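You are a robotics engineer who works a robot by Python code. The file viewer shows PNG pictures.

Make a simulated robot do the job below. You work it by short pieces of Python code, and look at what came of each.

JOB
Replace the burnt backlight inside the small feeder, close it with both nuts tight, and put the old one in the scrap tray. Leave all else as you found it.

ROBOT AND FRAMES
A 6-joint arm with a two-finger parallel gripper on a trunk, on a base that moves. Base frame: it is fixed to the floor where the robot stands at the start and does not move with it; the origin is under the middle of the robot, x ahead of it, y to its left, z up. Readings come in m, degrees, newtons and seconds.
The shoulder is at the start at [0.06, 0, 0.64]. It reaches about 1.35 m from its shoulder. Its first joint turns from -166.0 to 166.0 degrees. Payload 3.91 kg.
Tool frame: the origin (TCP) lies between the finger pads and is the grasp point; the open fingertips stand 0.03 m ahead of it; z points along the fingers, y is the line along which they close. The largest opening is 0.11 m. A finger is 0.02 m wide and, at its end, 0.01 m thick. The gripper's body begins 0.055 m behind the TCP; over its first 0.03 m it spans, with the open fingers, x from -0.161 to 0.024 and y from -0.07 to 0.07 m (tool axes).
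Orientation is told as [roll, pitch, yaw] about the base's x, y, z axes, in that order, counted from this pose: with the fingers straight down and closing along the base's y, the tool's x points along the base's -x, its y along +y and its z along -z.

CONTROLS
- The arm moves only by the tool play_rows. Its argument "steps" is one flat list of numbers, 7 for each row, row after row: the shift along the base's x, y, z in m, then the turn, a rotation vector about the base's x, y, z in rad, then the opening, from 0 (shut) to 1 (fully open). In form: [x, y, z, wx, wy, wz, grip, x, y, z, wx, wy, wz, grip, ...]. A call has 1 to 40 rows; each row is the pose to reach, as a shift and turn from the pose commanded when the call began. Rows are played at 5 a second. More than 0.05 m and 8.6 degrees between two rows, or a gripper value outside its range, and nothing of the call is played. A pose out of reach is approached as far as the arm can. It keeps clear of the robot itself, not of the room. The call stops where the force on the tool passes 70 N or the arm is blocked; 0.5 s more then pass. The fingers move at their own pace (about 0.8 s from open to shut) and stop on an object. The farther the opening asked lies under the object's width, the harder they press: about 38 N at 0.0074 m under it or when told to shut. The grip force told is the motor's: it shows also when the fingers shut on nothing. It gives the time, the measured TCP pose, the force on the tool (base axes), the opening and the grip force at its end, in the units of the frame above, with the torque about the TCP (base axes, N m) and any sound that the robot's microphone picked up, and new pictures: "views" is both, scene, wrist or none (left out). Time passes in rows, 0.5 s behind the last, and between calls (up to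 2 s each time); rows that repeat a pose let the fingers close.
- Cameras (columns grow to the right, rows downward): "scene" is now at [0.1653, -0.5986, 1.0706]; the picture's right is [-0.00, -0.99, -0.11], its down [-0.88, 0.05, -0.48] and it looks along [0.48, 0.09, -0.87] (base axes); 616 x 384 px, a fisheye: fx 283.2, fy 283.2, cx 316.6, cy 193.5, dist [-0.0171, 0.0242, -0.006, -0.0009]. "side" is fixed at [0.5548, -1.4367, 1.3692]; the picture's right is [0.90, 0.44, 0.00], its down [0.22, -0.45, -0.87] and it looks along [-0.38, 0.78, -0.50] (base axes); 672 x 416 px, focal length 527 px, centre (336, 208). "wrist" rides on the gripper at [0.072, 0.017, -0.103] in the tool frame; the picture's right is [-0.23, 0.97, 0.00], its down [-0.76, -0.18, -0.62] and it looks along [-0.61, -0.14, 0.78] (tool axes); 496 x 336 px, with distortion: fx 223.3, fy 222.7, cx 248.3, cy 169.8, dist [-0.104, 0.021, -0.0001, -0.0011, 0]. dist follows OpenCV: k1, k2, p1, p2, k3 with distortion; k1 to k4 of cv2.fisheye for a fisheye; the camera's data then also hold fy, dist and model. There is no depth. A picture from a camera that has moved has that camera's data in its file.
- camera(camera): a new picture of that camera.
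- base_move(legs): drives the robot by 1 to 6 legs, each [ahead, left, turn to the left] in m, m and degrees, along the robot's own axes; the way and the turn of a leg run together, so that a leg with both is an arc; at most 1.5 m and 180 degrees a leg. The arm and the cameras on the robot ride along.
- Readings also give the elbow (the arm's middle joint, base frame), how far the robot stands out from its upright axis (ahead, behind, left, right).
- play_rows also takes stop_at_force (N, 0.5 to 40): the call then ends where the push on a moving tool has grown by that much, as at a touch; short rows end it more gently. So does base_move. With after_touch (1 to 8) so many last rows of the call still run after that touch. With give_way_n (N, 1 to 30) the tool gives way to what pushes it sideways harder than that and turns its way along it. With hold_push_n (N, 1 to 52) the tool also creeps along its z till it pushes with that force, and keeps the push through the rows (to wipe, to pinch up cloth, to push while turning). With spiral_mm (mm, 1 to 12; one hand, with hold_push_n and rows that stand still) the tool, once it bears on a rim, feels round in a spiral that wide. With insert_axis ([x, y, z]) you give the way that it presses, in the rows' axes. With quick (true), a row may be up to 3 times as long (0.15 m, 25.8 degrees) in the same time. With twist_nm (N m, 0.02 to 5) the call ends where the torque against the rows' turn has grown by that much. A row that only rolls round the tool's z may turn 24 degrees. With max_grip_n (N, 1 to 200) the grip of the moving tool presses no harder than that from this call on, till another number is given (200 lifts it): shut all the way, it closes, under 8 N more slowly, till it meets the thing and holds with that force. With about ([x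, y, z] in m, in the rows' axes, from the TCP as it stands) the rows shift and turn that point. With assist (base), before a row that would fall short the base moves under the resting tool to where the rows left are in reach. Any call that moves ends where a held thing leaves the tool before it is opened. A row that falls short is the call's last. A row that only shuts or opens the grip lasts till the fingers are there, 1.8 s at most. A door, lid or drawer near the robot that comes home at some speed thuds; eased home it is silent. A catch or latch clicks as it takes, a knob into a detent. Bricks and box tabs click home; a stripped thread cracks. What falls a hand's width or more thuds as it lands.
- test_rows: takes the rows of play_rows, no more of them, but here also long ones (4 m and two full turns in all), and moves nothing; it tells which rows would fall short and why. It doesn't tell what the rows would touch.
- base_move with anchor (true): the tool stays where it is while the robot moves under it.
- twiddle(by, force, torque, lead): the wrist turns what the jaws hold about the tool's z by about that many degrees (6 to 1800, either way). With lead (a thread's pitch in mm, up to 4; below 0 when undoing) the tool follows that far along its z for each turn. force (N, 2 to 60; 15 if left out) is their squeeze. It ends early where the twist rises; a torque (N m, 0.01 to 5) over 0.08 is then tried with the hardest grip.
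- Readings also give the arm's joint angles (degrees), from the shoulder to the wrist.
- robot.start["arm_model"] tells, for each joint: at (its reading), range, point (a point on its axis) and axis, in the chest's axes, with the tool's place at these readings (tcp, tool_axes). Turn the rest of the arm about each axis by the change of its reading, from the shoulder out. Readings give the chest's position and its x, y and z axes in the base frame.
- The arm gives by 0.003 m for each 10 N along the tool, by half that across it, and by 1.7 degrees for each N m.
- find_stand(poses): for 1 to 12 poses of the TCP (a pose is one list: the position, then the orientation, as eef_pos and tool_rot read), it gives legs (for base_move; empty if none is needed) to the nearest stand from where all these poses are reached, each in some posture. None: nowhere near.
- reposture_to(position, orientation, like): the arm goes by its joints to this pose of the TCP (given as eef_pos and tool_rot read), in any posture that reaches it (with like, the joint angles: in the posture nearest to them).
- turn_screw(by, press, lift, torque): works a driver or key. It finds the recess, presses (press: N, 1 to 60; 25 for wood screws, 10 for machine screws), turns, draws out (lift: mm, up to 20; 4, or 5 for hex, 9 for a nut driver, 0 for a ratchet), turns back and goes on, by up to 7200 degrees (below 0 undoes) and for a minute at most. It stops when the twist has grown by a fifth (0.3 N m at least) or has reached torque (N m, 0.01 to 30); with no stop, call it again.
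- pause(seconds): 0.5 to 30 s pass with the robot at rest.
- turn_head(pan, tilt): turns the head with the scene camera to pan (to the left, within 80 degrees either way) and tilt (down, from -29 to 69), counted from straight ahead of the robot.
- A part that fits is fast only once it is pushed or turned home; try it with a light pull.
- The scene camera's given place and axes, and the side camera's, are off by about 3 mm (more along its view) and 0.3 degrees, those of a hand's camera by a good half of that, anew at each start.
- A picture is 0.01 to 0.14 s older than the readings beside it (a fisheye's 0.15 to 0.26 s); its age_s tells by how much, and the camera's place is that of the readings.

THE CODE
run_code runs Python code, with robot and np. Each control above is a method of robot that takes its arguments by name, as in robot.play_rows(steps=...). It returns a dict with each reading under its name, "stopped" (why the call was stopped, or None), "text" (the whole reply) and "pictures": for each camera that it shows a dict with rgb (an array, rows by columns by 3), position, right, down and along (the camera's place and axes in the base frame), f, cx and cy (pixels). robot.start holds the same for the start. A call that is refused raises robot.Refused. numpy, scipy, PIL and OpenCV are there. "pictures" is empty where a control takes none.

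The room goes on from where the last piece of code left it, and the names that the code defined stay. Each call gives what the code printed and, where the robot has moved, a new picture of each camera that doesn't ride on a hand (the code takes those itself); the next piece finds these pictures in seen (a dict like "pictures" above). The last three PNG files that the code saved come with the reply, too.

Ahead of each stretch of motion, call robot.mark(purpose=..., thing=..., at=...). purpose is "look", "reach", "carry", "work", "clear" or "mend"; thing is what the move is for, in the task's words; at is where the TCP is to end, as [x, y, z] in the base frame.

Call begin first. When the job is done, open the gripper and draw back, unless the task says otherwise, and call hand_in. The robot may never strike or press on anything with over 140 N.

Request:
begin()

```text
The code runs in /workdir/runs/start0.
clock: 0.0
eef_pos: [0.0155, -0.6052, 1.0068]
tool_rot: [0.1, 0.0, -0.1]
force: [-0.4, 0.0, 0.4]
torque: [0.0, -0.01, -0.01]
opening: 0.1099
grasp_force: 0.0
joint angles: [94.3, 0.9, 0.0, 95.8, 0.0, 83.3, -94.3]
elbow: [0.0558, -0.0563, 1.2317]
robot x, y, heading: [0.0003, -0.0007, 0.0]
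stands out: [0.305, 0.305, 0.305, 0.675]
chest position: [0.0603, -0.0023, 0.6396]
chest axes: [[1.0, 0.0, -0.0008], [0.0, 1.0, 0.0022], [0.0008, -0.0022, 1.0]]
head pan, tilt: [6.0, -28.6]
at 0 s; pictures: scene, side
```

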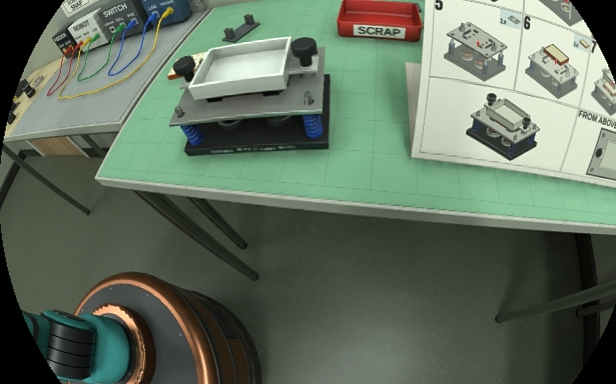

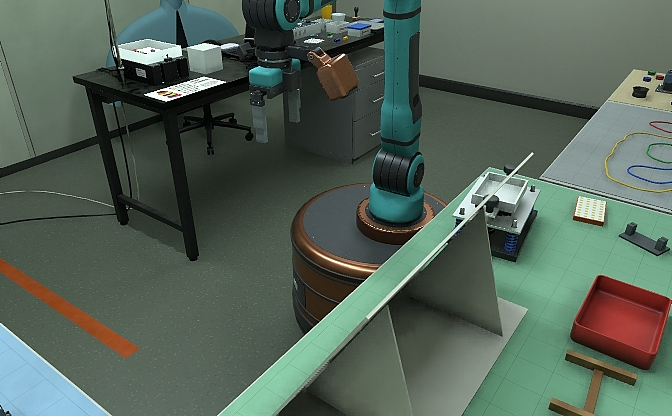

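```python
from PIL import Image
import cv2, json
s=robot.start
for k,v in s.items():
    if k!='pictures': print(k, v)
def save(p,name,scale=2,crop=None):
    im=p['rgb'] if isinstance(p,dict) else p
    im=Image.fromarray(np.asarray(im).astype(np.uint8))
    if crop: im=im.crop(crop)
    im=im.resize((int(im.width*scale),int(im.height*scale)),Image.LANCZOS); im.save(name)
P={}
for c in ['scene','side','wrist']:
    r=robot.camera(camera=c)
    P[c]=r['pictures'][c]
    print({k:v for k,v in P[c].items() if k!='rgb'})
    save(P[c],c+'.png',2.5)
```

```text
stopped None
text clock: 0.0
eef_pos: [0.0155, -0.6052, 1.0068]
tool_rot: [0.1, 0.0, -0.1]
force: [-0.4, 0.0, 0.4]
torque: [0.0, -0.01, -0.01]
opening: 0.1099
grasp_force: 0.0
joint angles: [94.3, 0.9, 0.0, 95.8, 0.0, 83.3, -94.3]
elbow: [0.0558, -0.0563, 1.2317]
robot x, y, heading: [0.0003, -0.0007, 0.0]
stands out: [0.305, 0.305, 0.305, 0.675]
chest position: [0.0603, -0.0023, 0.6396]
chest axes: [[1.0, 0.0, -0.0008], [0.0, 1.0, 0.0022], [0.0008, -0.0022, 1.0]]
head pan, tilt: [6.0, -28.6]
clock 0.0
eef_pos [0.0155, -0.6052, 1.0068]
tool_rot [0.1, 0.0, -0.1]
force [-0.4, 0.0, 0.4]
torque [0.0, -0.01, -0.01]
opening 0.1099
grasp_force 0.0
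joint angles [94.3, 0.9, 0.0, 95.8, 0.0, 83.3, -94.3]
elbow [0.0558, -0.0563, 1.2317]
robot x, y, heading [0.0003, -0.0007, 0.0]
stands out [0.305, 0.305, 0.305, 0.675]
chest position [0.0603, -0.0023, 0.6396]
chest axes [[1.0, 0.0, -0.0008], [0.0, 1.0, 0.0022], [0.0008, -0.0022, 1.0]]
head pan, tilt [6.0, -28.6]
arm_model {'at': [94.33, 0.93, 0.0, 95.75, 0.01, 83.28, -94.27], 'range': [[-164.0, 164.0], [-84.0, 118.0], [0.0, 0.0], [2.0, 147.0], [-164.0, 164.0], [-115.0, 115.0], [-172.0, 172.0]], 'point': [[-0.0004, 0.0011, -0.1494], [-0.0005, 0.0014, 0.0006], [-0.0009, -0.0011, 0.1784], [-0.0052, -0.053, 0.5927], [-0.0187, -0.2318, 0.6186], [-0.0466, -0.6004, 0.5761], [-0.0465, -0.6006, 0.5061]], 'axis': [[0.0008, -0.0022, -1.0], [0.9972, -0.0754, 0.0009], [0.0, 0.0, 0.0], [0.9972, -0.0754, 0.0009], [-0.0748, -0.9906, -0.1143], [0.9971, -0.0754, 0.0011], [0.0009, -0.0029, -1.0]], 'slides': [False, False, False, False, False, False, False], 'tcp': [-0.0464, -0.601, 0.3711], 'tool_axes': [[-1.0, 0.001, -0.0009], [0.001, 1.0, -0.0029], [0.0009, -0.0029, -1.0]]}
{'position': array([ 0.1653, -0.5986,  1.0706]), 'right': array([-0.0011, -0.9944, -0.1056]), 'down': array([-0.8779,  0.0515, -0.4761]), 'along': array([ 0.4789,  0.0922, -0.873 ]), 'f': 283.2, 'cx': 316.6, 'cy': 193.5, 'fy': 283.2, 'dist': array([-0.0171,  0.0242, -0.006 , -0.0009]), 'model': 'fisheye', 'age_s': 0.189}
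{'position': array([ 0.5548, -1.4367,  1.3692]), 'right': array([0.8963, 0.4434, 0.    ]), 'down': array([ 0.2223, -0.4494, -0.8652]), 'along': array([-0.3837,  0.7755, -0.5013]), 'f': 527.3, 'cx': 336.0, 'cy': 208.0, 'age_s': 0.085}
{'position': array([-0.0569, -0.5886,  1.1101]), 'right': array([0.2281, 0.9736, 0.0013]), 'down': array([ 0.7625, -0.1794,  0.6217]), 'along': array([ 0.6055, -0.1408, -0.7833]), 'f': 223.3, 'cx': 248.3, 'cy': 169.8, 'fy': 222.7, 'dist': array([-1.04e-01,  2.10e-02, -1.00e-04, -1.10e-03,  0.00e+00]), 'model': 'radial', 'age_s': 0.027}
at 0 s; pictures: scene.png, side.png, wrist.png
```

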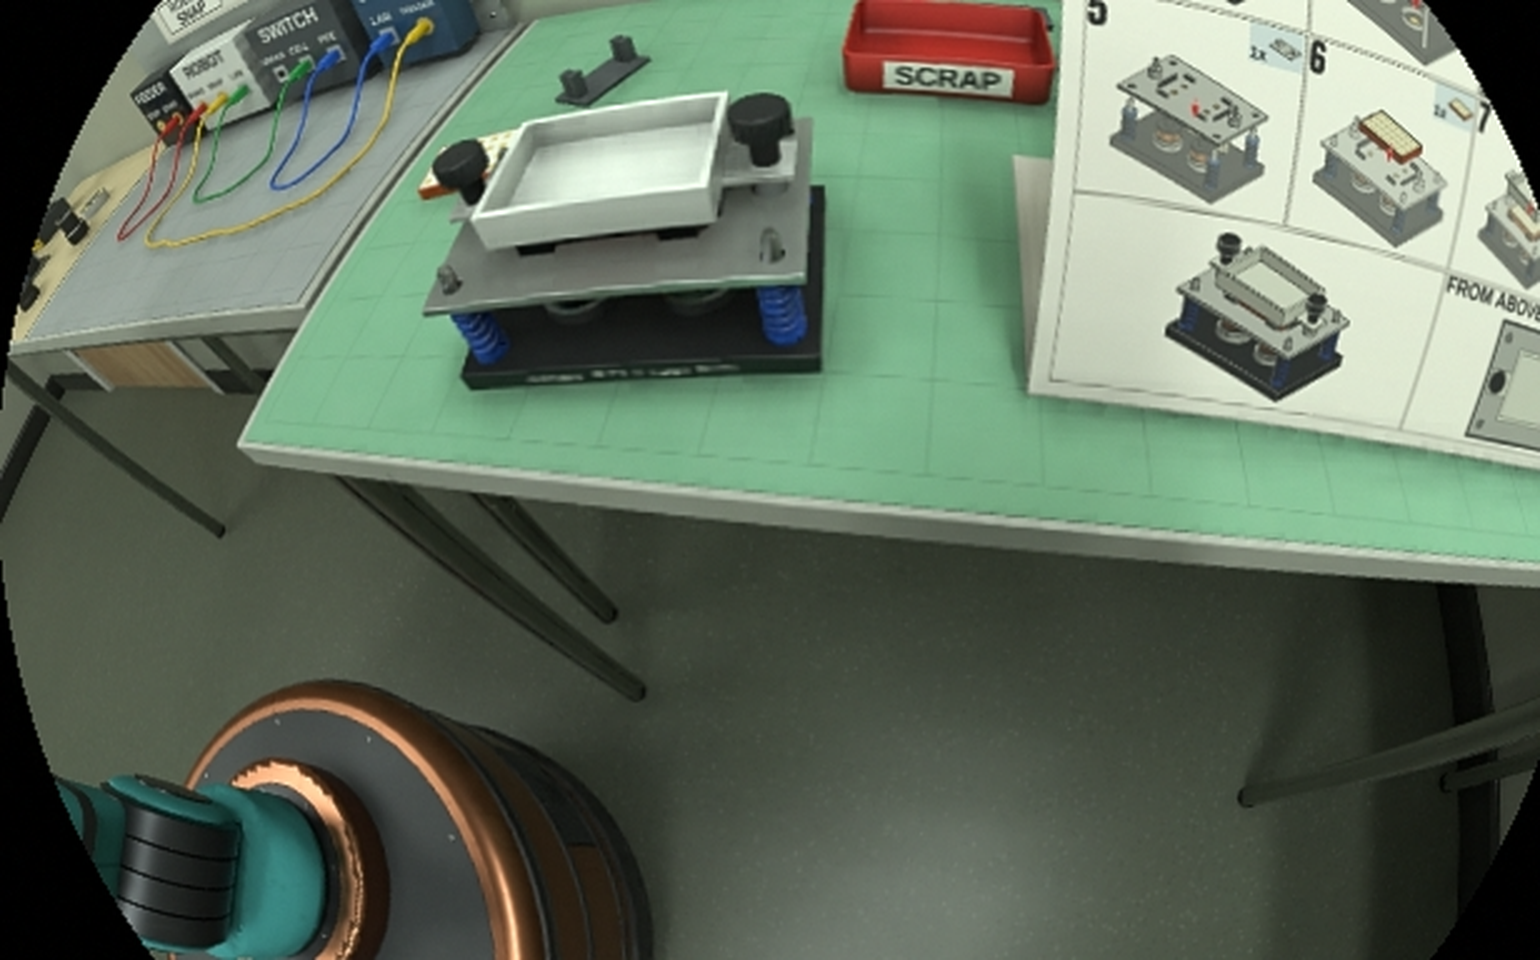

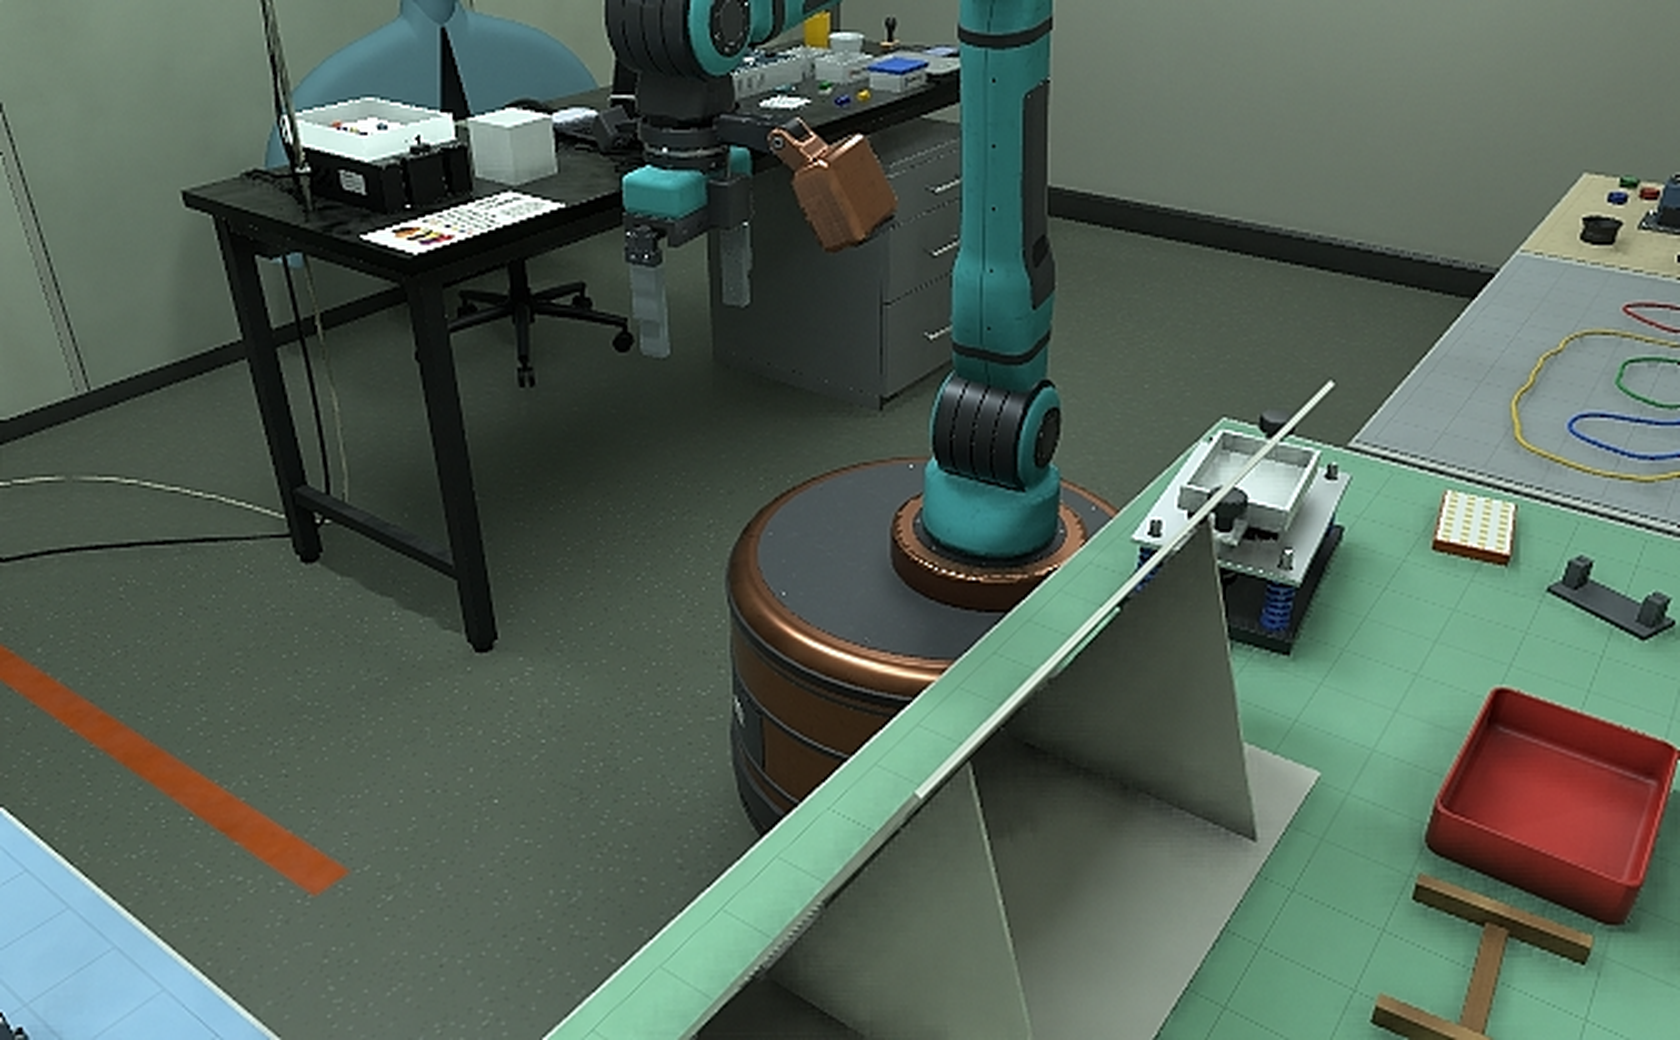

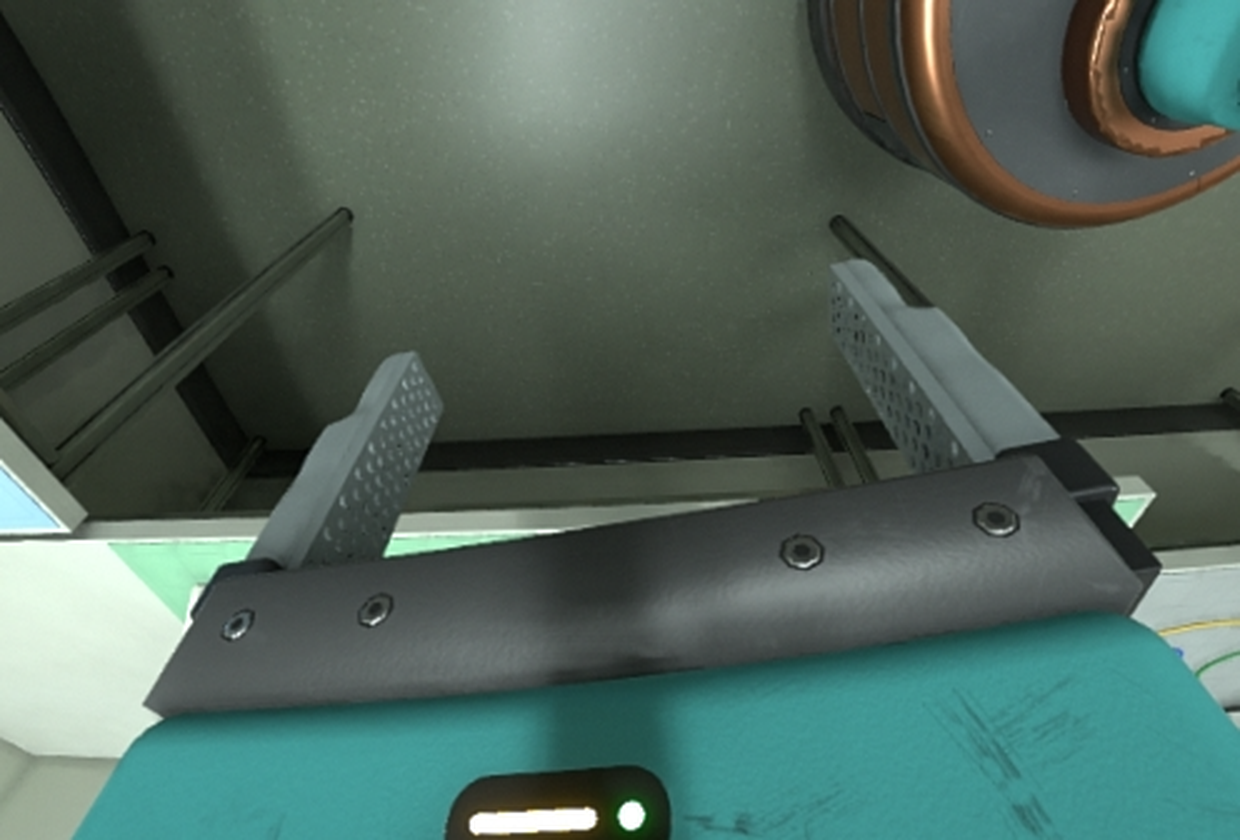

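```python
save(P['scene'],'a.png',6,(150,0,350,170))
save(P['scene'],'b.png',6,(400,0,616,200))
save(P['side'],'c.png',5,(440,140,672,416))
```

```text
at 0 s; pictures: a.png, b.png, c.png
```

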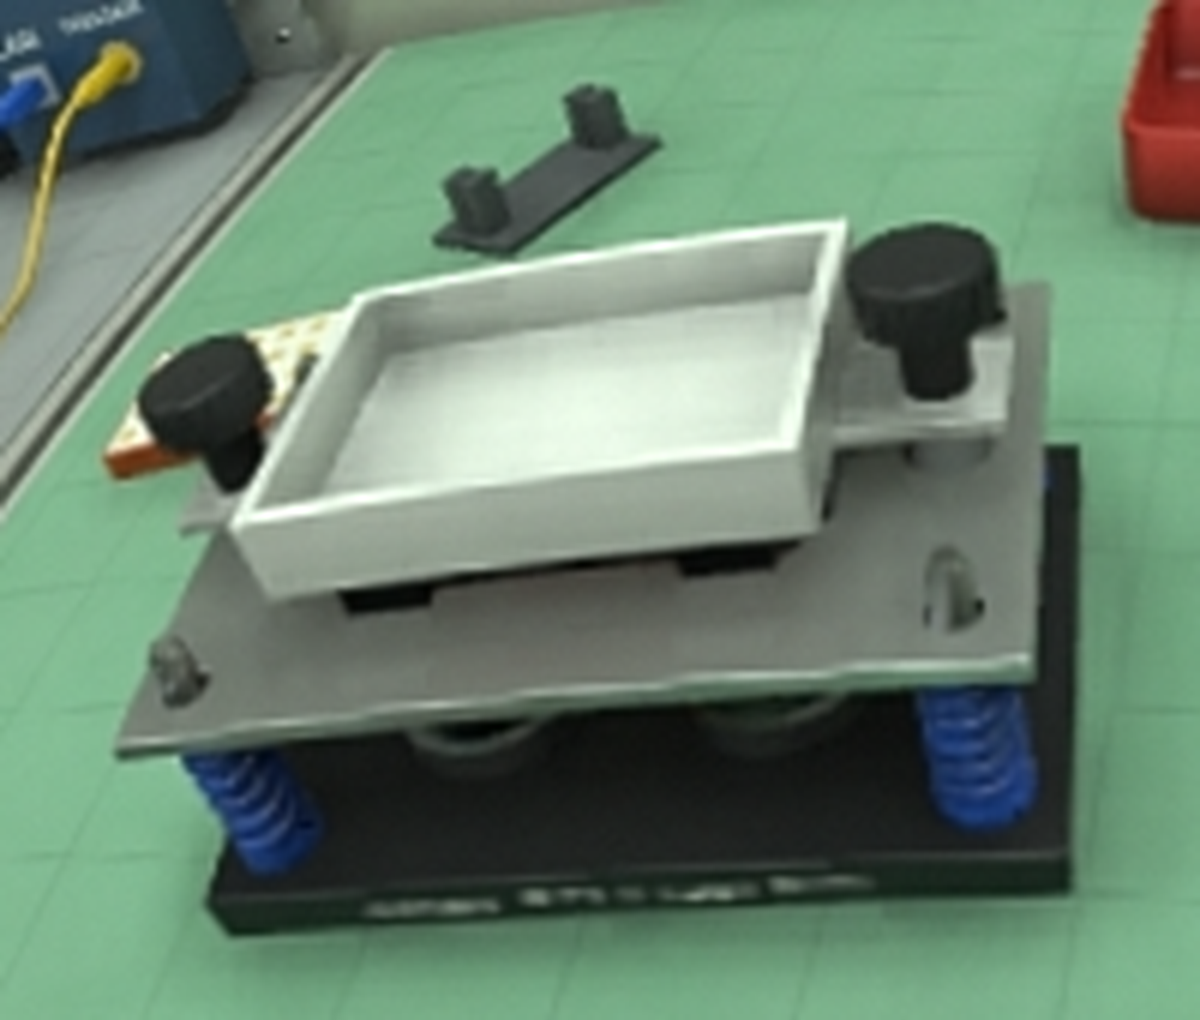

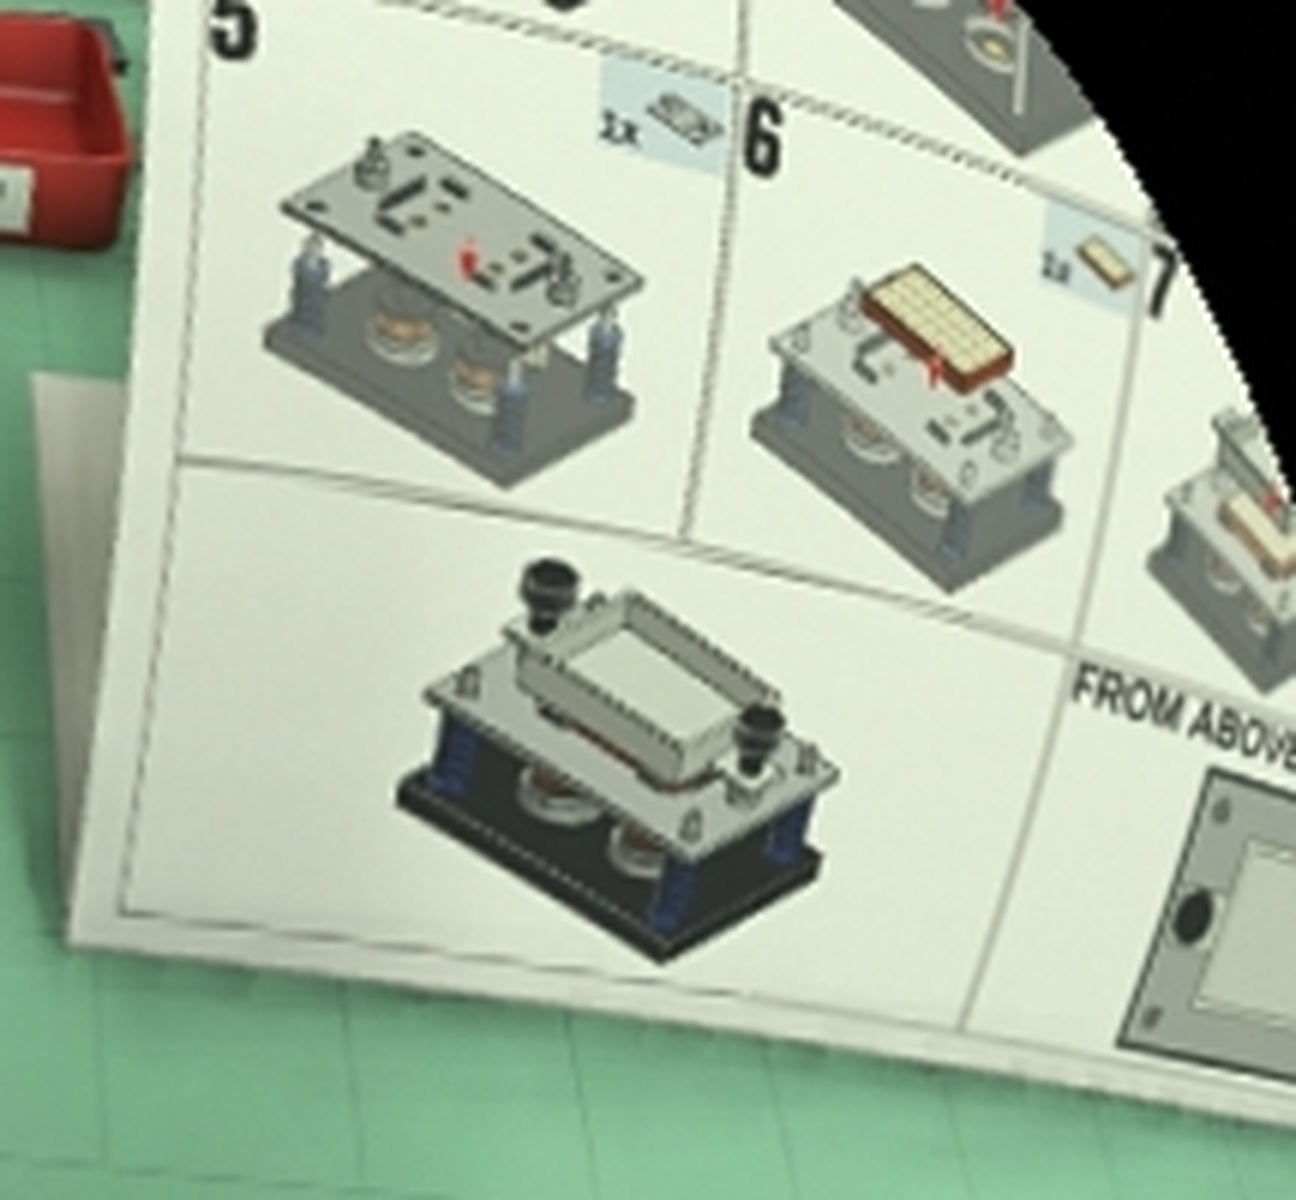

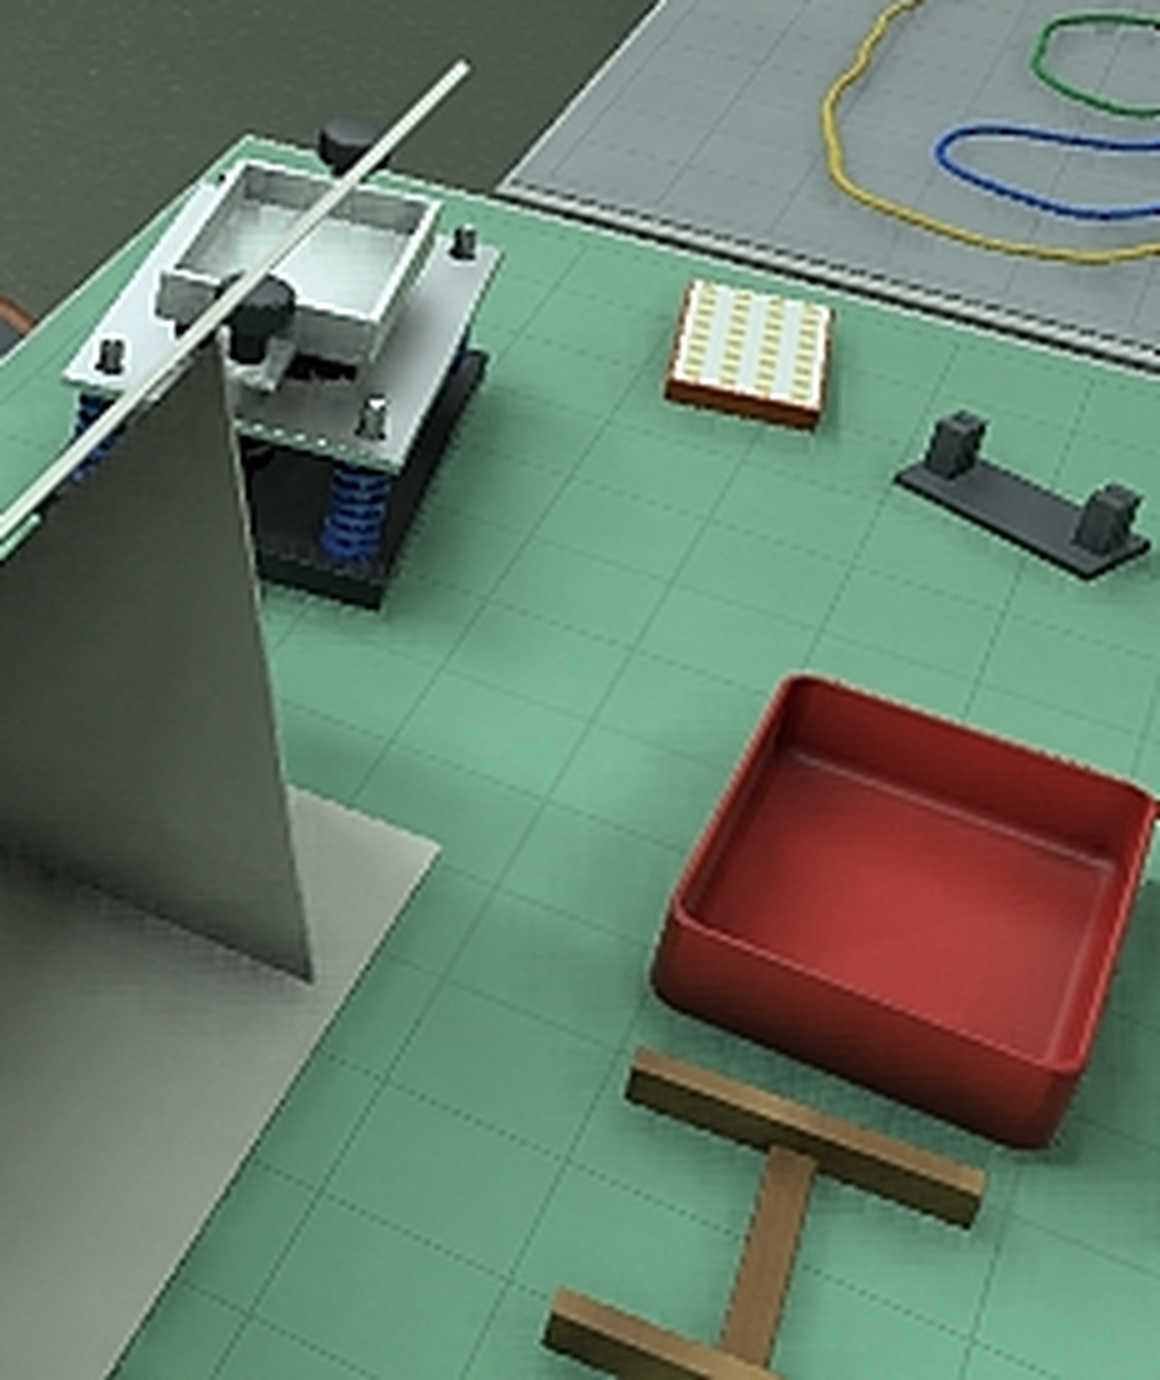

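```python
from scipy.spatial.transform import Rotation as Rot
from scipy.optimize import least_squares
np.set_printoptions(precision=4,suppress=True,linewidth=160)
def camR(p):
    M=np.array([p['right'],p['down'],p['along']],float).T
    U,_,Vt=np.linalg.svd(M); return U@Vt
def Kof(p): return np.array([[p['f'],0,p['cx']],[0,p.get('fy',p['f']),p['cy']],[0,0,1.]])
def proj(p,X):
    X=np.atleast_2d(np.array(X,float)); c=(X-p['position'])@camR(p)
    m=p.get('model')
    if m=='fisheye':
        r=np.hypot(c[:,0],c[:,1]); th=np.arctan2(r,c[:,2]); k=p['dist']
        td=th*(1+k[0]*th**2+k[1]*th**4+k[2]*th**6+k[3]*th**8); s=td/np.maximum(r,1e-12)
        x=c[:,0]*s;y=c[:,1]*s
    else:
        x=c[:,0]/c[:,2];y=c[:,1]/c[:,2]
        if m=='radial':
            k1,k2,p1,p2,k3=p['dist']; r2=x*x+y*y; d=1+k1*r2+k2*r2**2+k3*r2**3
            x,y=x*d+2*p1*x*y+p2*(r2+2*x*x), y*d+p1*(r2+2*y*y)+2*p2*x*y
    return np.c_[p['f']*x+p['cx'],p.get('fy',p['f'])*y+p['cy']]
def ray(p,uv):
    uv=np.array(uv,float).reshape(-1,1,2); m=p.get('model')
    if m=='fisheye': n=cv2.fisheye.undistortPoints(uv,Kof(p),np.array(p['dist'],float))
    elif m=='radial': n=cv2.undistortPointsIter(uv,Kof(p),np.array(p['dist'],float),None,None,(3,100,1e-10))
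    else: n=cv2.undistortPoints(uv,Kof(p),None)
    d=np.c_[n.reshape(-1,2),np.ones(len(uv))]@camR(p).T
    d/=np.linalg.norm(d,axis=1)[:,None]
    return d[0] if len(d)==1 else d
def onz(p,uv,z):
    d=np.atleast_2d(ray(p,uv)); X=p['position']+d*((z-p['position'][2])/d[:,2])[:,None]
    return X[0] if len(X)==1 else X
def tri(*obs):
    A=np.zeros((3,3));b=np.zeros(3)
    for p,uv in obs:
        d=ray(p,uv);M=np.eye(3)-np.outer(d,d);A+=M;b+=M@p['position']
    X=np.linalg.solve(A,b)
    return X,[np.round(proj(p,X)[0]-uv,1) for p,uv in obs]
def Z(x0,y0,s): return lambda u,v:np.array([x0+u/s-0.5,y0+v/s-0.5])
a=Z(150,0,6);c=Z(440,140,5)
S0=P['scene'];D0=P['side']
pairs={'tray FL':(a(235,523),c(243,160)),'tray BL':(a(355,298),c(440,203)),'tray BR':(a(846,220),c(380,322)),'tray FR':(a(797,447),c(160,273)),
'nutR':(a(922,262),c(255,288)),'nutL':(a(197,378),c(355,132)),'plate BR':(a(1048,283),c(397,462)),'plate FR':(a(1033,658),c(63,373)),
'post1':(a(470,180),c(962,418)),'post2':(a(592,95),c(1117,492)),'newBL FL':(a(105,455),c(692,280)),'base BR':(a(1080,447),c(383,582)),
'table corner':(np.array([238/2.5,443/2.5])-.5,c(247,135)),'stand c1':(a(433,240),c(922,455)),'stand c2':(a(510,250),c(893,478)),'stand c3':(a(662,140),c(1088,572))}
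for k,(u,v) in pairs.items(): print(k,*tri((S0,u),(D0,v)))
```

```text
tray FL [ 0.4048 -0.4363  0.8977] [array([0.6, 0.7]), array([ 0.3, -0.5])]
tray BL [ 0.4825 -0.4394  0.8974] [array([0.5, 0.7]), array([ 0.3, -0.5])]
tray BR [ 0.4785 -0.5492  0.8979] [array([0.3, 0.5]), array([ 0.2, -0.3])]
tray FR [ 0.3983 -0.5465  0.8979] [array([0.8, 1.1]), array([ 0.5, -0.6])]
nutR [ 0.4358 -0.5679  0.9107] [array([0.4, 0.5]), array([ 0.2, -0.3])]
nutL [ 0.4435 -0.4185  0.91  ] [array([0.1, 0.1]), array([ 0. , -0.1])]
plate BR [ 0.4968 -0.5879  0.8656] [array([0.5, 0.7]), array([ 0.4, -0.5])]
plate FR [ 0.3743 -0.5826  0.8665] [array([0.3, 0.4]), array([ 0.2, -0.2])]
post1 [ 0.6842 -0.3942  0.8265] [array([-0.1, -0.1]), array([-0.1,  0.2])]
post2 [ 0.7364 -0.4278  0.8269] [array([-0.1, -0.2]), array([-0.1,  0.2])]
newBL FL [ 0.5809 -0.2848  0.8107] [array([0.4, 0.4]), array([ 0.2, -0.4])]
base BR [ 0.5002 -0.5909  0.816 ] [array([0.1, 0.2]), array([ 0.1, -0.1])]
table corner [ 0.3684 -0.1952  0.7977] [array([0.4, 0.4]), array([ 0.2, -0.4])]
stand c1 [ 0.6779 -0.3783  0.804 ] [array([1.4, 1.7]), array([ 1.3, -2.2])]
stand c2 [ 0.6668 -0.4068  0.8029] [array([0.5, 0.6]), array([ 0.4, -0.7])]
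stand c3 [ 0.7329 -0.4494  0.804 ] [array([0.1, 0.2]), array([ 0.1, -0.2])]
at 0 s; pictures: none, as the robot has not moved
```

```python
def ortho(p,z,x0,x1,y0,y1,res=0.0005,grid=0.05,name=None):
    # picture: up=+x, left=+y
    xs=np.arange(x1,x0,-res); ys=np.arange(y1,y0,-res)
    X,Y=np.meshgrid(xs,ys,indexing='ij'); pts=np.c_[X.ravel(),Y.ravel(),np.full(X.size,z)]
    uv=proj(p,pts).reshape(len(xs),len(ys),2).astype(np.float32)
    im=cv2.remap(np.asarray(p['rgb']).astype(np.uint8),uv[...,0],uv[...,1],cv2.INTER_CUBIC)
    im=np.ascontiguousarray(im)
    if grid:
        for x in np.arange(np.ceil(x0/grid)*grid,x1,grid):
            r=int(round((x1-x)/res)); cv2.line(im,(0,r),(12,r),(255,255,0),1); cv2.putText(im,'%.3f'%x,(14,r+4),0,0.4,(255,255,0),1)
            for y in np.arange(np.ceil(y0/grid)*grid,y1,grid):
                cc=int(round((y1-y)/res)); cv2.drawMarker(im,(cc,r),(255,0,255),0,5,1)
        for y in np.arange(np.ceil(y0/grid)*grid,y1,grid):
            cc=int(round((y1-y)/res)); cv2.putText(im,'%.3f'%y,(cc-20,12),0,0.4,(255,255,0),1)
    if name: Image.fromarray(im).save(name)
    return im
ortho(D0,0.80,0.3,0.95,-1.0,-0.15,0.0007,name='a.png')
ortho(S0,0.80,0.3,0.95,-1.0,-0.15,0.0007,name='b.png')
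for k,uv,z in [('BL1',c(692,280),.81),('BL2',c(835,307),.81),('BL3',c(818,410),.81),('BL4',c(668,377),.81),
 ('scrap1',c(790,675),.845),('scrap2',c(675,915),.845),('scrap3',c(1080,1075),.845),('scrap4',c(1158,797),.845),
 ('wood1',c(640,1048),.815),('wood2',c(986,1176),.815),('wood3',c(562,1290),.815),('foot',c(440,848),.802)]:
    print(k,onz(D0,uv,z))
b=Z(400,0,6)
print('board bottom left',onz(S0,b(70,945),0.803), 'foot',onz(S0,b(30,372),0.802))
d=ray(D0,c(463,65)); 
for y in (-0.69,-0.70,-0.71): print(D0['position']+d*(y-D0['position'][1])/d[1])
```

```text
BL1 [ 0.5807 -0.2859  0.81  ]
BL2 [ 0.6383 -0.2845  0.81  ]
BL3 [ 0.636  -0.3807  0.81  ]
BL4 [ 0.5791 -0.3798  0.81  ]
scrap1 [ 0.6311 -0.6306  0.845 ]
scrap2 [ 0.608  -0.7686  0.845 ]
scrap3 [ 0.7111 -0.787   0.845 ]
scrap4 [ 0.7355 -0.6471  0.845 ]
wood1 [ 0.6072 -0.794   0.815 ]
wood2 [ 0.6962 -0.8028  0.815 ]
wood3 [ 0.5979 -0.8939  0.815 ]
foot [ 0.5416 -0.7138  0.802 ]
board bottom left [ 0.3542 -0.6816  0.803 ] foot [ 0.547  -0.7132  0.802 ]
[ 0.4991 -0.69    1.059 ]
[ 0.4998 -0.7     1.0632]
[ 0.5005 -0.71    1.0673]
at 0 s; pictures: a.png, b.png
```

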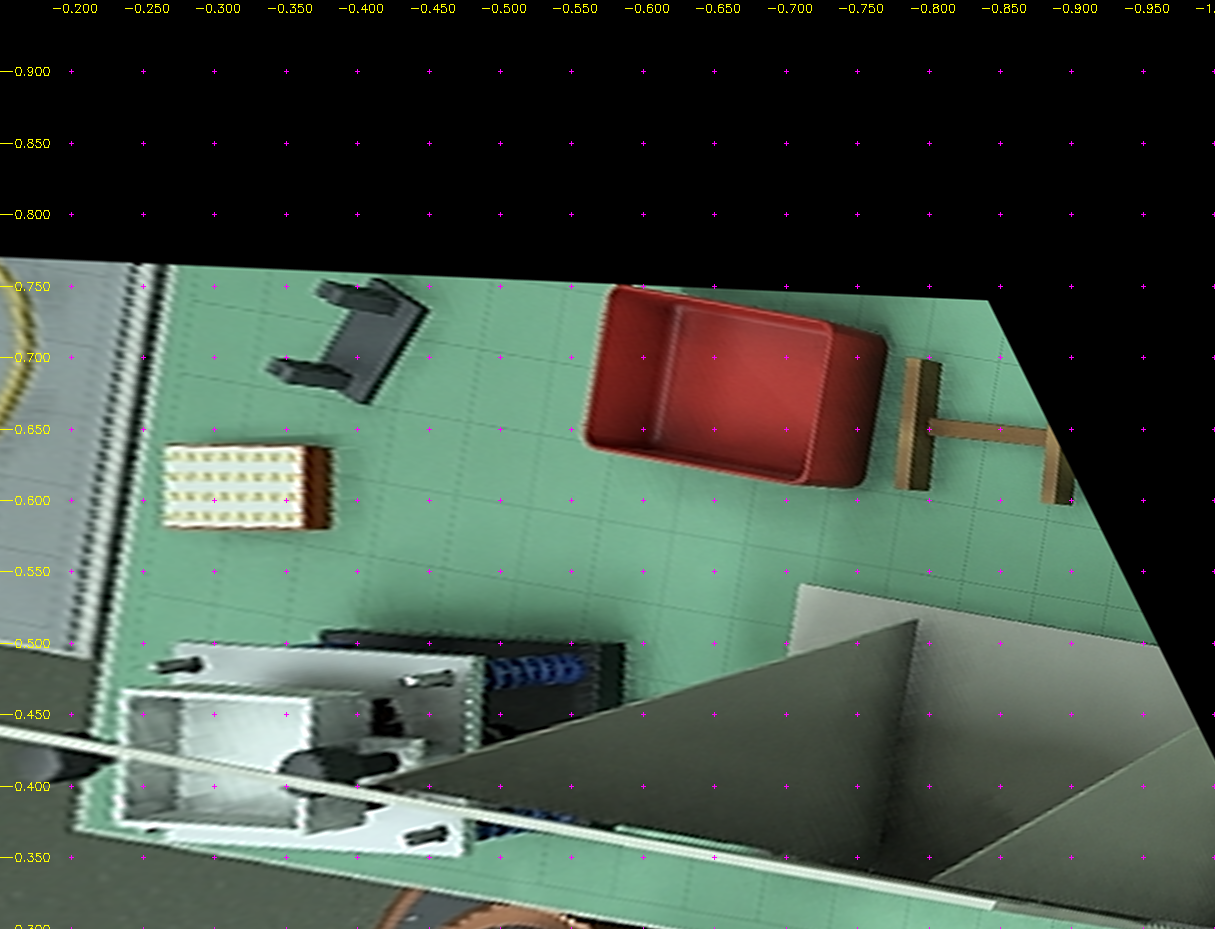

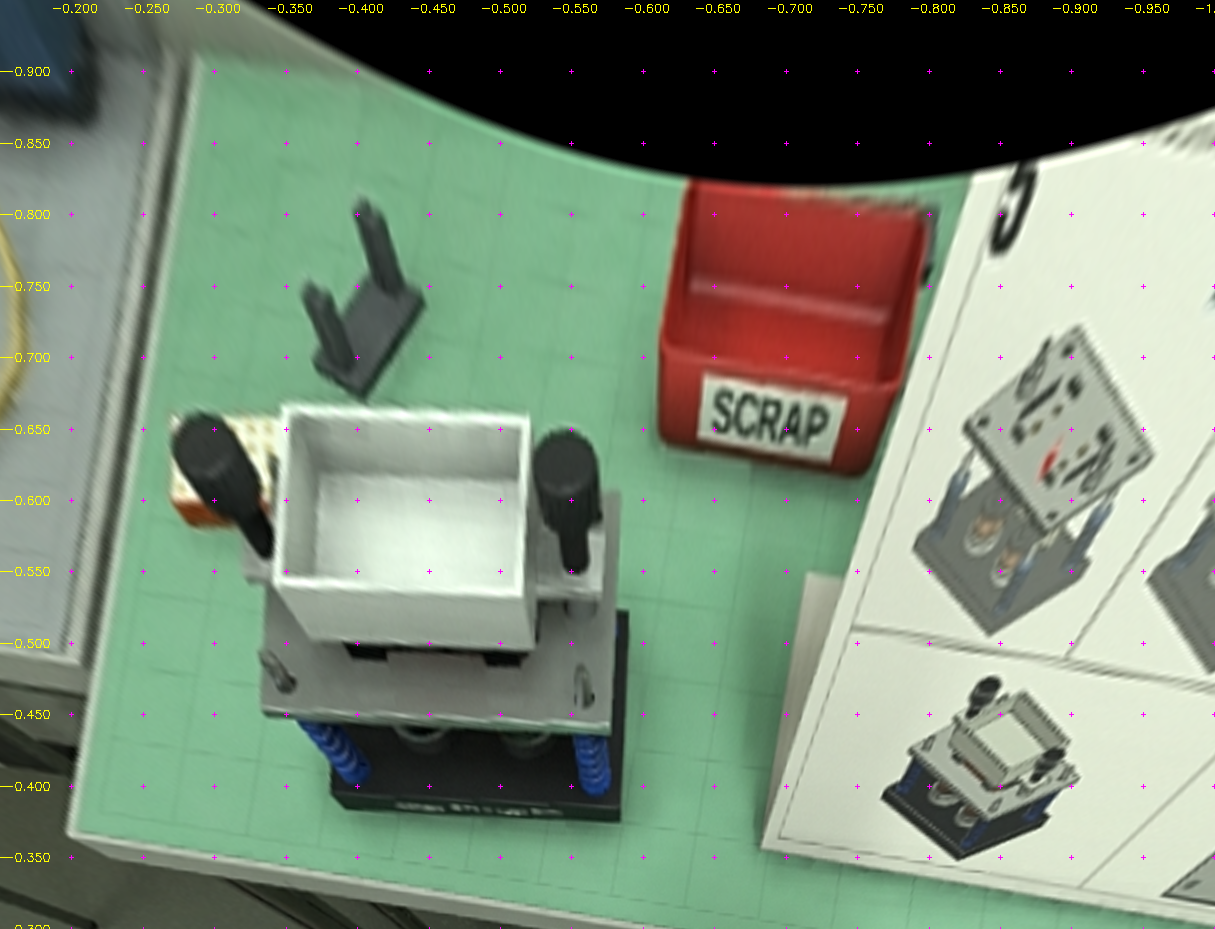

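```python
robot.mark(purpose='look',thing='assembly sheet of the small feeder',at=[0.0155,-0.6052,1.0068])
r=robot.turn_head(pan=-55,tilt=-28.6)
print(r['text'])
S1=r['pictures']['scene']; print({k:v for k,v in S1.items() if k!='rgb'})
S1=robot.camera(camera='scene')['pictures']['scene']
save(S1,'a.png',2.5)
```

```text
clock: 1.7
eef_pos: [0.0153, -0.6053, 1.0067]
tool_rot: [0.1, 0.1, -0.1]
force: [-0.1, 0.4, 0.5]
torque: [0.0, 0.0, 0.01]
opening: 0.1099
grasp_force: 0.2
joint angles: [94.3, 1.0, 0.0, 95.7, 0.0, 83.3, -94.3]
elbow: [0.0558, -0.0563, 1.2317]
robot x, y, heading: [0.0003, -0.0007, 0.0]
stands out: [0.305, 0.305, 0.305, 0.688]
chest position: [0.0603, -0.0023, 0.6396]
chest axes: [[1.0, 0.0, -0.0008], [0.0, 1.0, 0.0022], [0.0008, -0.0022, 1.0]]
head pan, tilt: [-55.0, -28.6]
{'position': array([ 0.1652, -0.6606,  1.0984]), 'right': array([ 0.0007, -0.5756,  0.8177]), 'down': array([-0.8784, -0.3912, -0.2746]), 'along': array([ 0.478 , -0.7181, -0.5059]), 'f': 283.2, 'cx': 316.6, 'cy': 193.5, 'fy': 283.2, 'dist': array([-0.0171,  0.0242, -0.006 , -0.0009]), 'model': 'fisheye', 'age_s': 0.191}
at 2 s; pictures: scene, side, a.png
```

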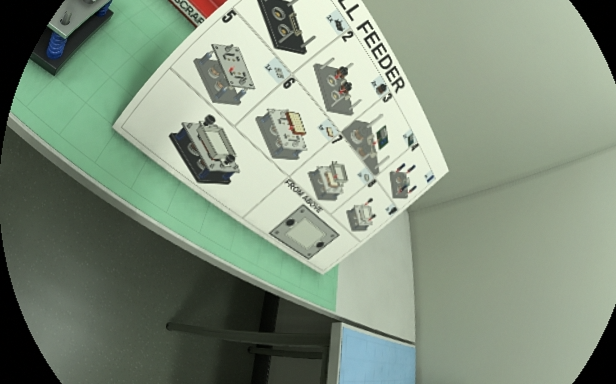

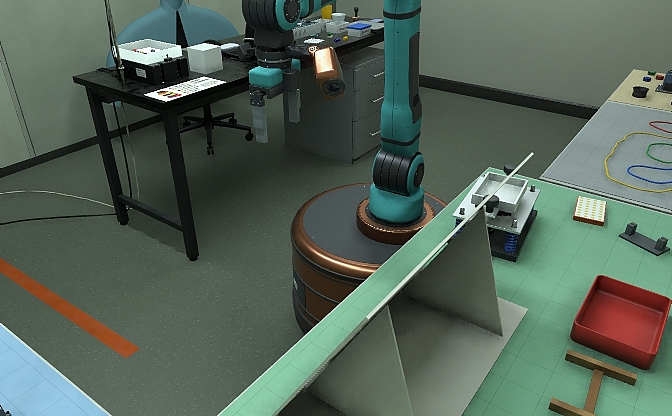

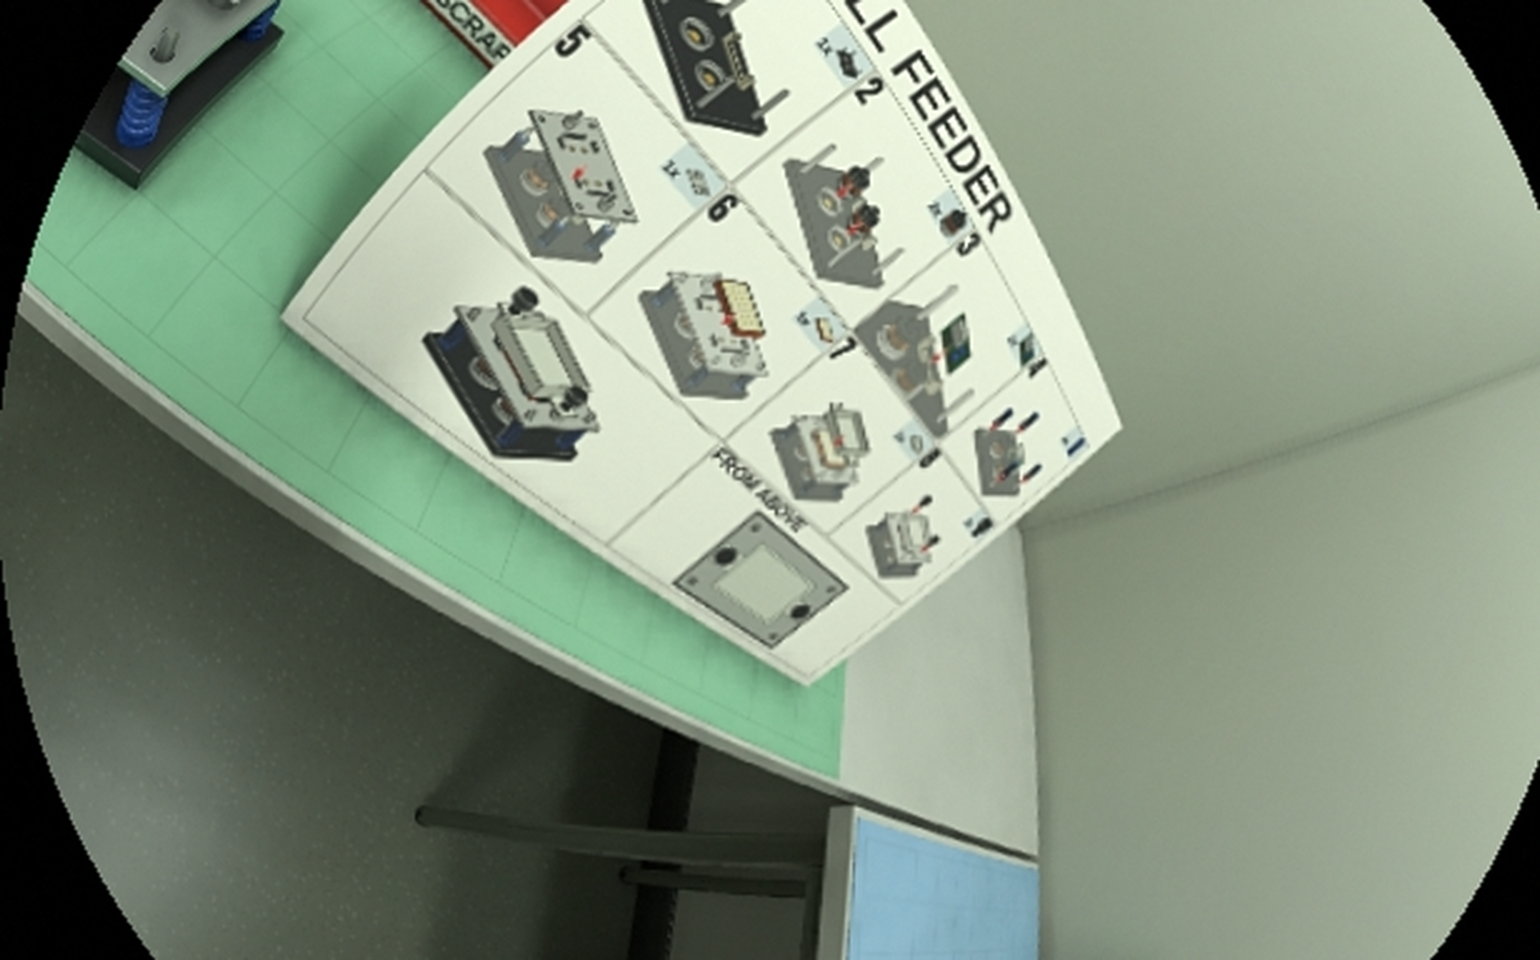

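```python
from scipy.interpolate import PchipInterpolator
last={'r':r}
def show(r,full=False):
    last['r']=r
    if full: print(r['text'])
    else:
        print({k:r.get(k) for k in ['clock','eef_pos','tool_rot','force','torque','opening','grasp_force','stopped']}, 'q',r.get('joint angles'))
        known=('clock','eef_pos','tool_rot','force:','torque:','opening','grasp_force','joint angles','elbow','robot x','stands out','chest','head pan')
        for l in r['text'].splitlines():
            if not l.startswith(known): print('  >>',l)
    return r
def Rof(rpy): return Rot.from_euler('xyz',rpy,degrees=True)
R0=np.diag([-1.,1,-1])
def toolM(r): return Rof(r['tool_rot']).as_matrix()@R0
G={'g':1.0}
def rows_for(wps,v=0.2,w=35,blend=0.03,start=None):
    """wps: list of (pos, yaw or rpy, opening fraction or None). Smooth rows relative to the present pose."""
    r=start or last['r']; p0=np.array(r['eef_pos']); e0=np.array(r['tool_rot'],float)
    K=[np.r_[p0,e0,G['g']]]
    for p,e,g in wps:
        e=K[-1][3:6] if e is None else (np.array([0,0,e],float) if np.isscalar(e) else np.array(e,float))
        K.append(np.r_[p,e,K[-1][6] if g is None else g])
    K=np.array(K)
    seg=np.maximum(np.maximum(np.linalg.norm(np.diff(K[:,:3],axis=0),axis=1)/v,np.linalg.norm(np.diff(K[:,3:6],axis=0),axis=1)/w),1e-3)
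    t=np.r_[0,np.cumsum(seg)]; T=t[-1]
    lin=lambda s:np.array([np.interp(s,t,K[:,j]) for j in range(7)])
    def f(s):
        for i in range(1,len(t)-1):
            h=min(blend/v,seg[i-1]/2,seg[i]/2)
            if abs(s-t[i])<h:
                u=(s-t[i]+h)/(2*h); return (1-u)**2*lin(t[i]-h)+2*u*(1-u)*K[i]+u*u*lin(t[i]+h)
        return lin(s)
    n=max(2,int(np.ceil((T+0.5)/0.2)))
    vel=np.array([min(1,(i+0.6)/3,(n-i-0.4)/3) for i in range(n)]); ss=np.cumsum(vel)/vel.sum()*T
    rows=[]
    for s_ in ss:
        k=f(s_); rows.append(np.r_[k[:3]-p0,(Rof(k[3:6])*Rof(e0).inv()).as_rotvec(),np.clip(k[6],0,1)])
    return np.array(rows)
def play(rows,views='none',**kw):
    rows=np.array(rows,float).reshape(-1,7)
    if views!='none': kw['views']=views
    r=robot.play_rows(steps=[float(x) for x in rows.ravel()],**kw); G['g']=float(rows[-1,6]); return show(r)
def go(wps,v=0.2,w=35,blend=0.03,**kw): return play(rows_for(wps,v,w,blend),**kw)
shots={}
def snap(tag,n=4):
    o={'r':last['r']}
    for cam in ['scene','wrist','side']:
        ps=[robot.camera(camera=cam)['pictures'][cam] for i in range(n)]
        p=dict(ps[-1]); p['rgb']=np.mean([np.asarray(q['rgb'],float) for q in ps[1:]],axis=0).round().astype(np.uint8); o[cam]=p
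    shots[tag]=o; return o
nutL=np.array([0.4435,-0.4185,0.910]); nutR=np.array([0.4358,-0.5679,0.910])
robot.mark(purpose='reach',thing='left nut',at=[0.4435,-0.4185,0.975])
show(robot.turn_head(pan=0,tilt=25))
rows=rows_for([([0.40,-0.437,1.005],18,0.46),([0.4435,-0.4185,0.975],20,0.42)])
print(robot.test_rows(steps=rows.ravel().tolist())['text'])
play(rows)
o=snap('L0'); save(o['scene'],'a.png',2.5); save(o['wrist'],'b.png',2.5)
```

```text
{'clock': 3.4, 'eef_pos': [0.0153, -0.6053, 1.0067], 'tool_rot': [0.1, 0.1, -0.1], 'force': [0.2, -0.3, 0.6], 'torque': [-0.03, 0.01, -0.01], 'opening': 0.1099, 'grasp_force': 0.1, 'stopped': None} q [94.3, 1.0, 0.0, 95.7, 0.0, 83.3, -94.3]
every row is in reach
{'clock': 7.8, 'eef_pos': [0.4437, -0.4169, 0.9767], 'tool_rot': [-0.1, -0.2, 20.1], 'force': [0.5, 0.0, 0.3], 'torque': [0.01, 0.01, -0.02], 'opening': 0.045, 'grasp_force': 0.1, 'stopped': None} q [47.6, -2.8, 0.0, 103.0, 0.1, 79.5, -67.6]
  >> joints allow a turn about the tool's z of: [240.0, -100.0]
at 8 s; pictures: scene, side, a.png, b.png
```

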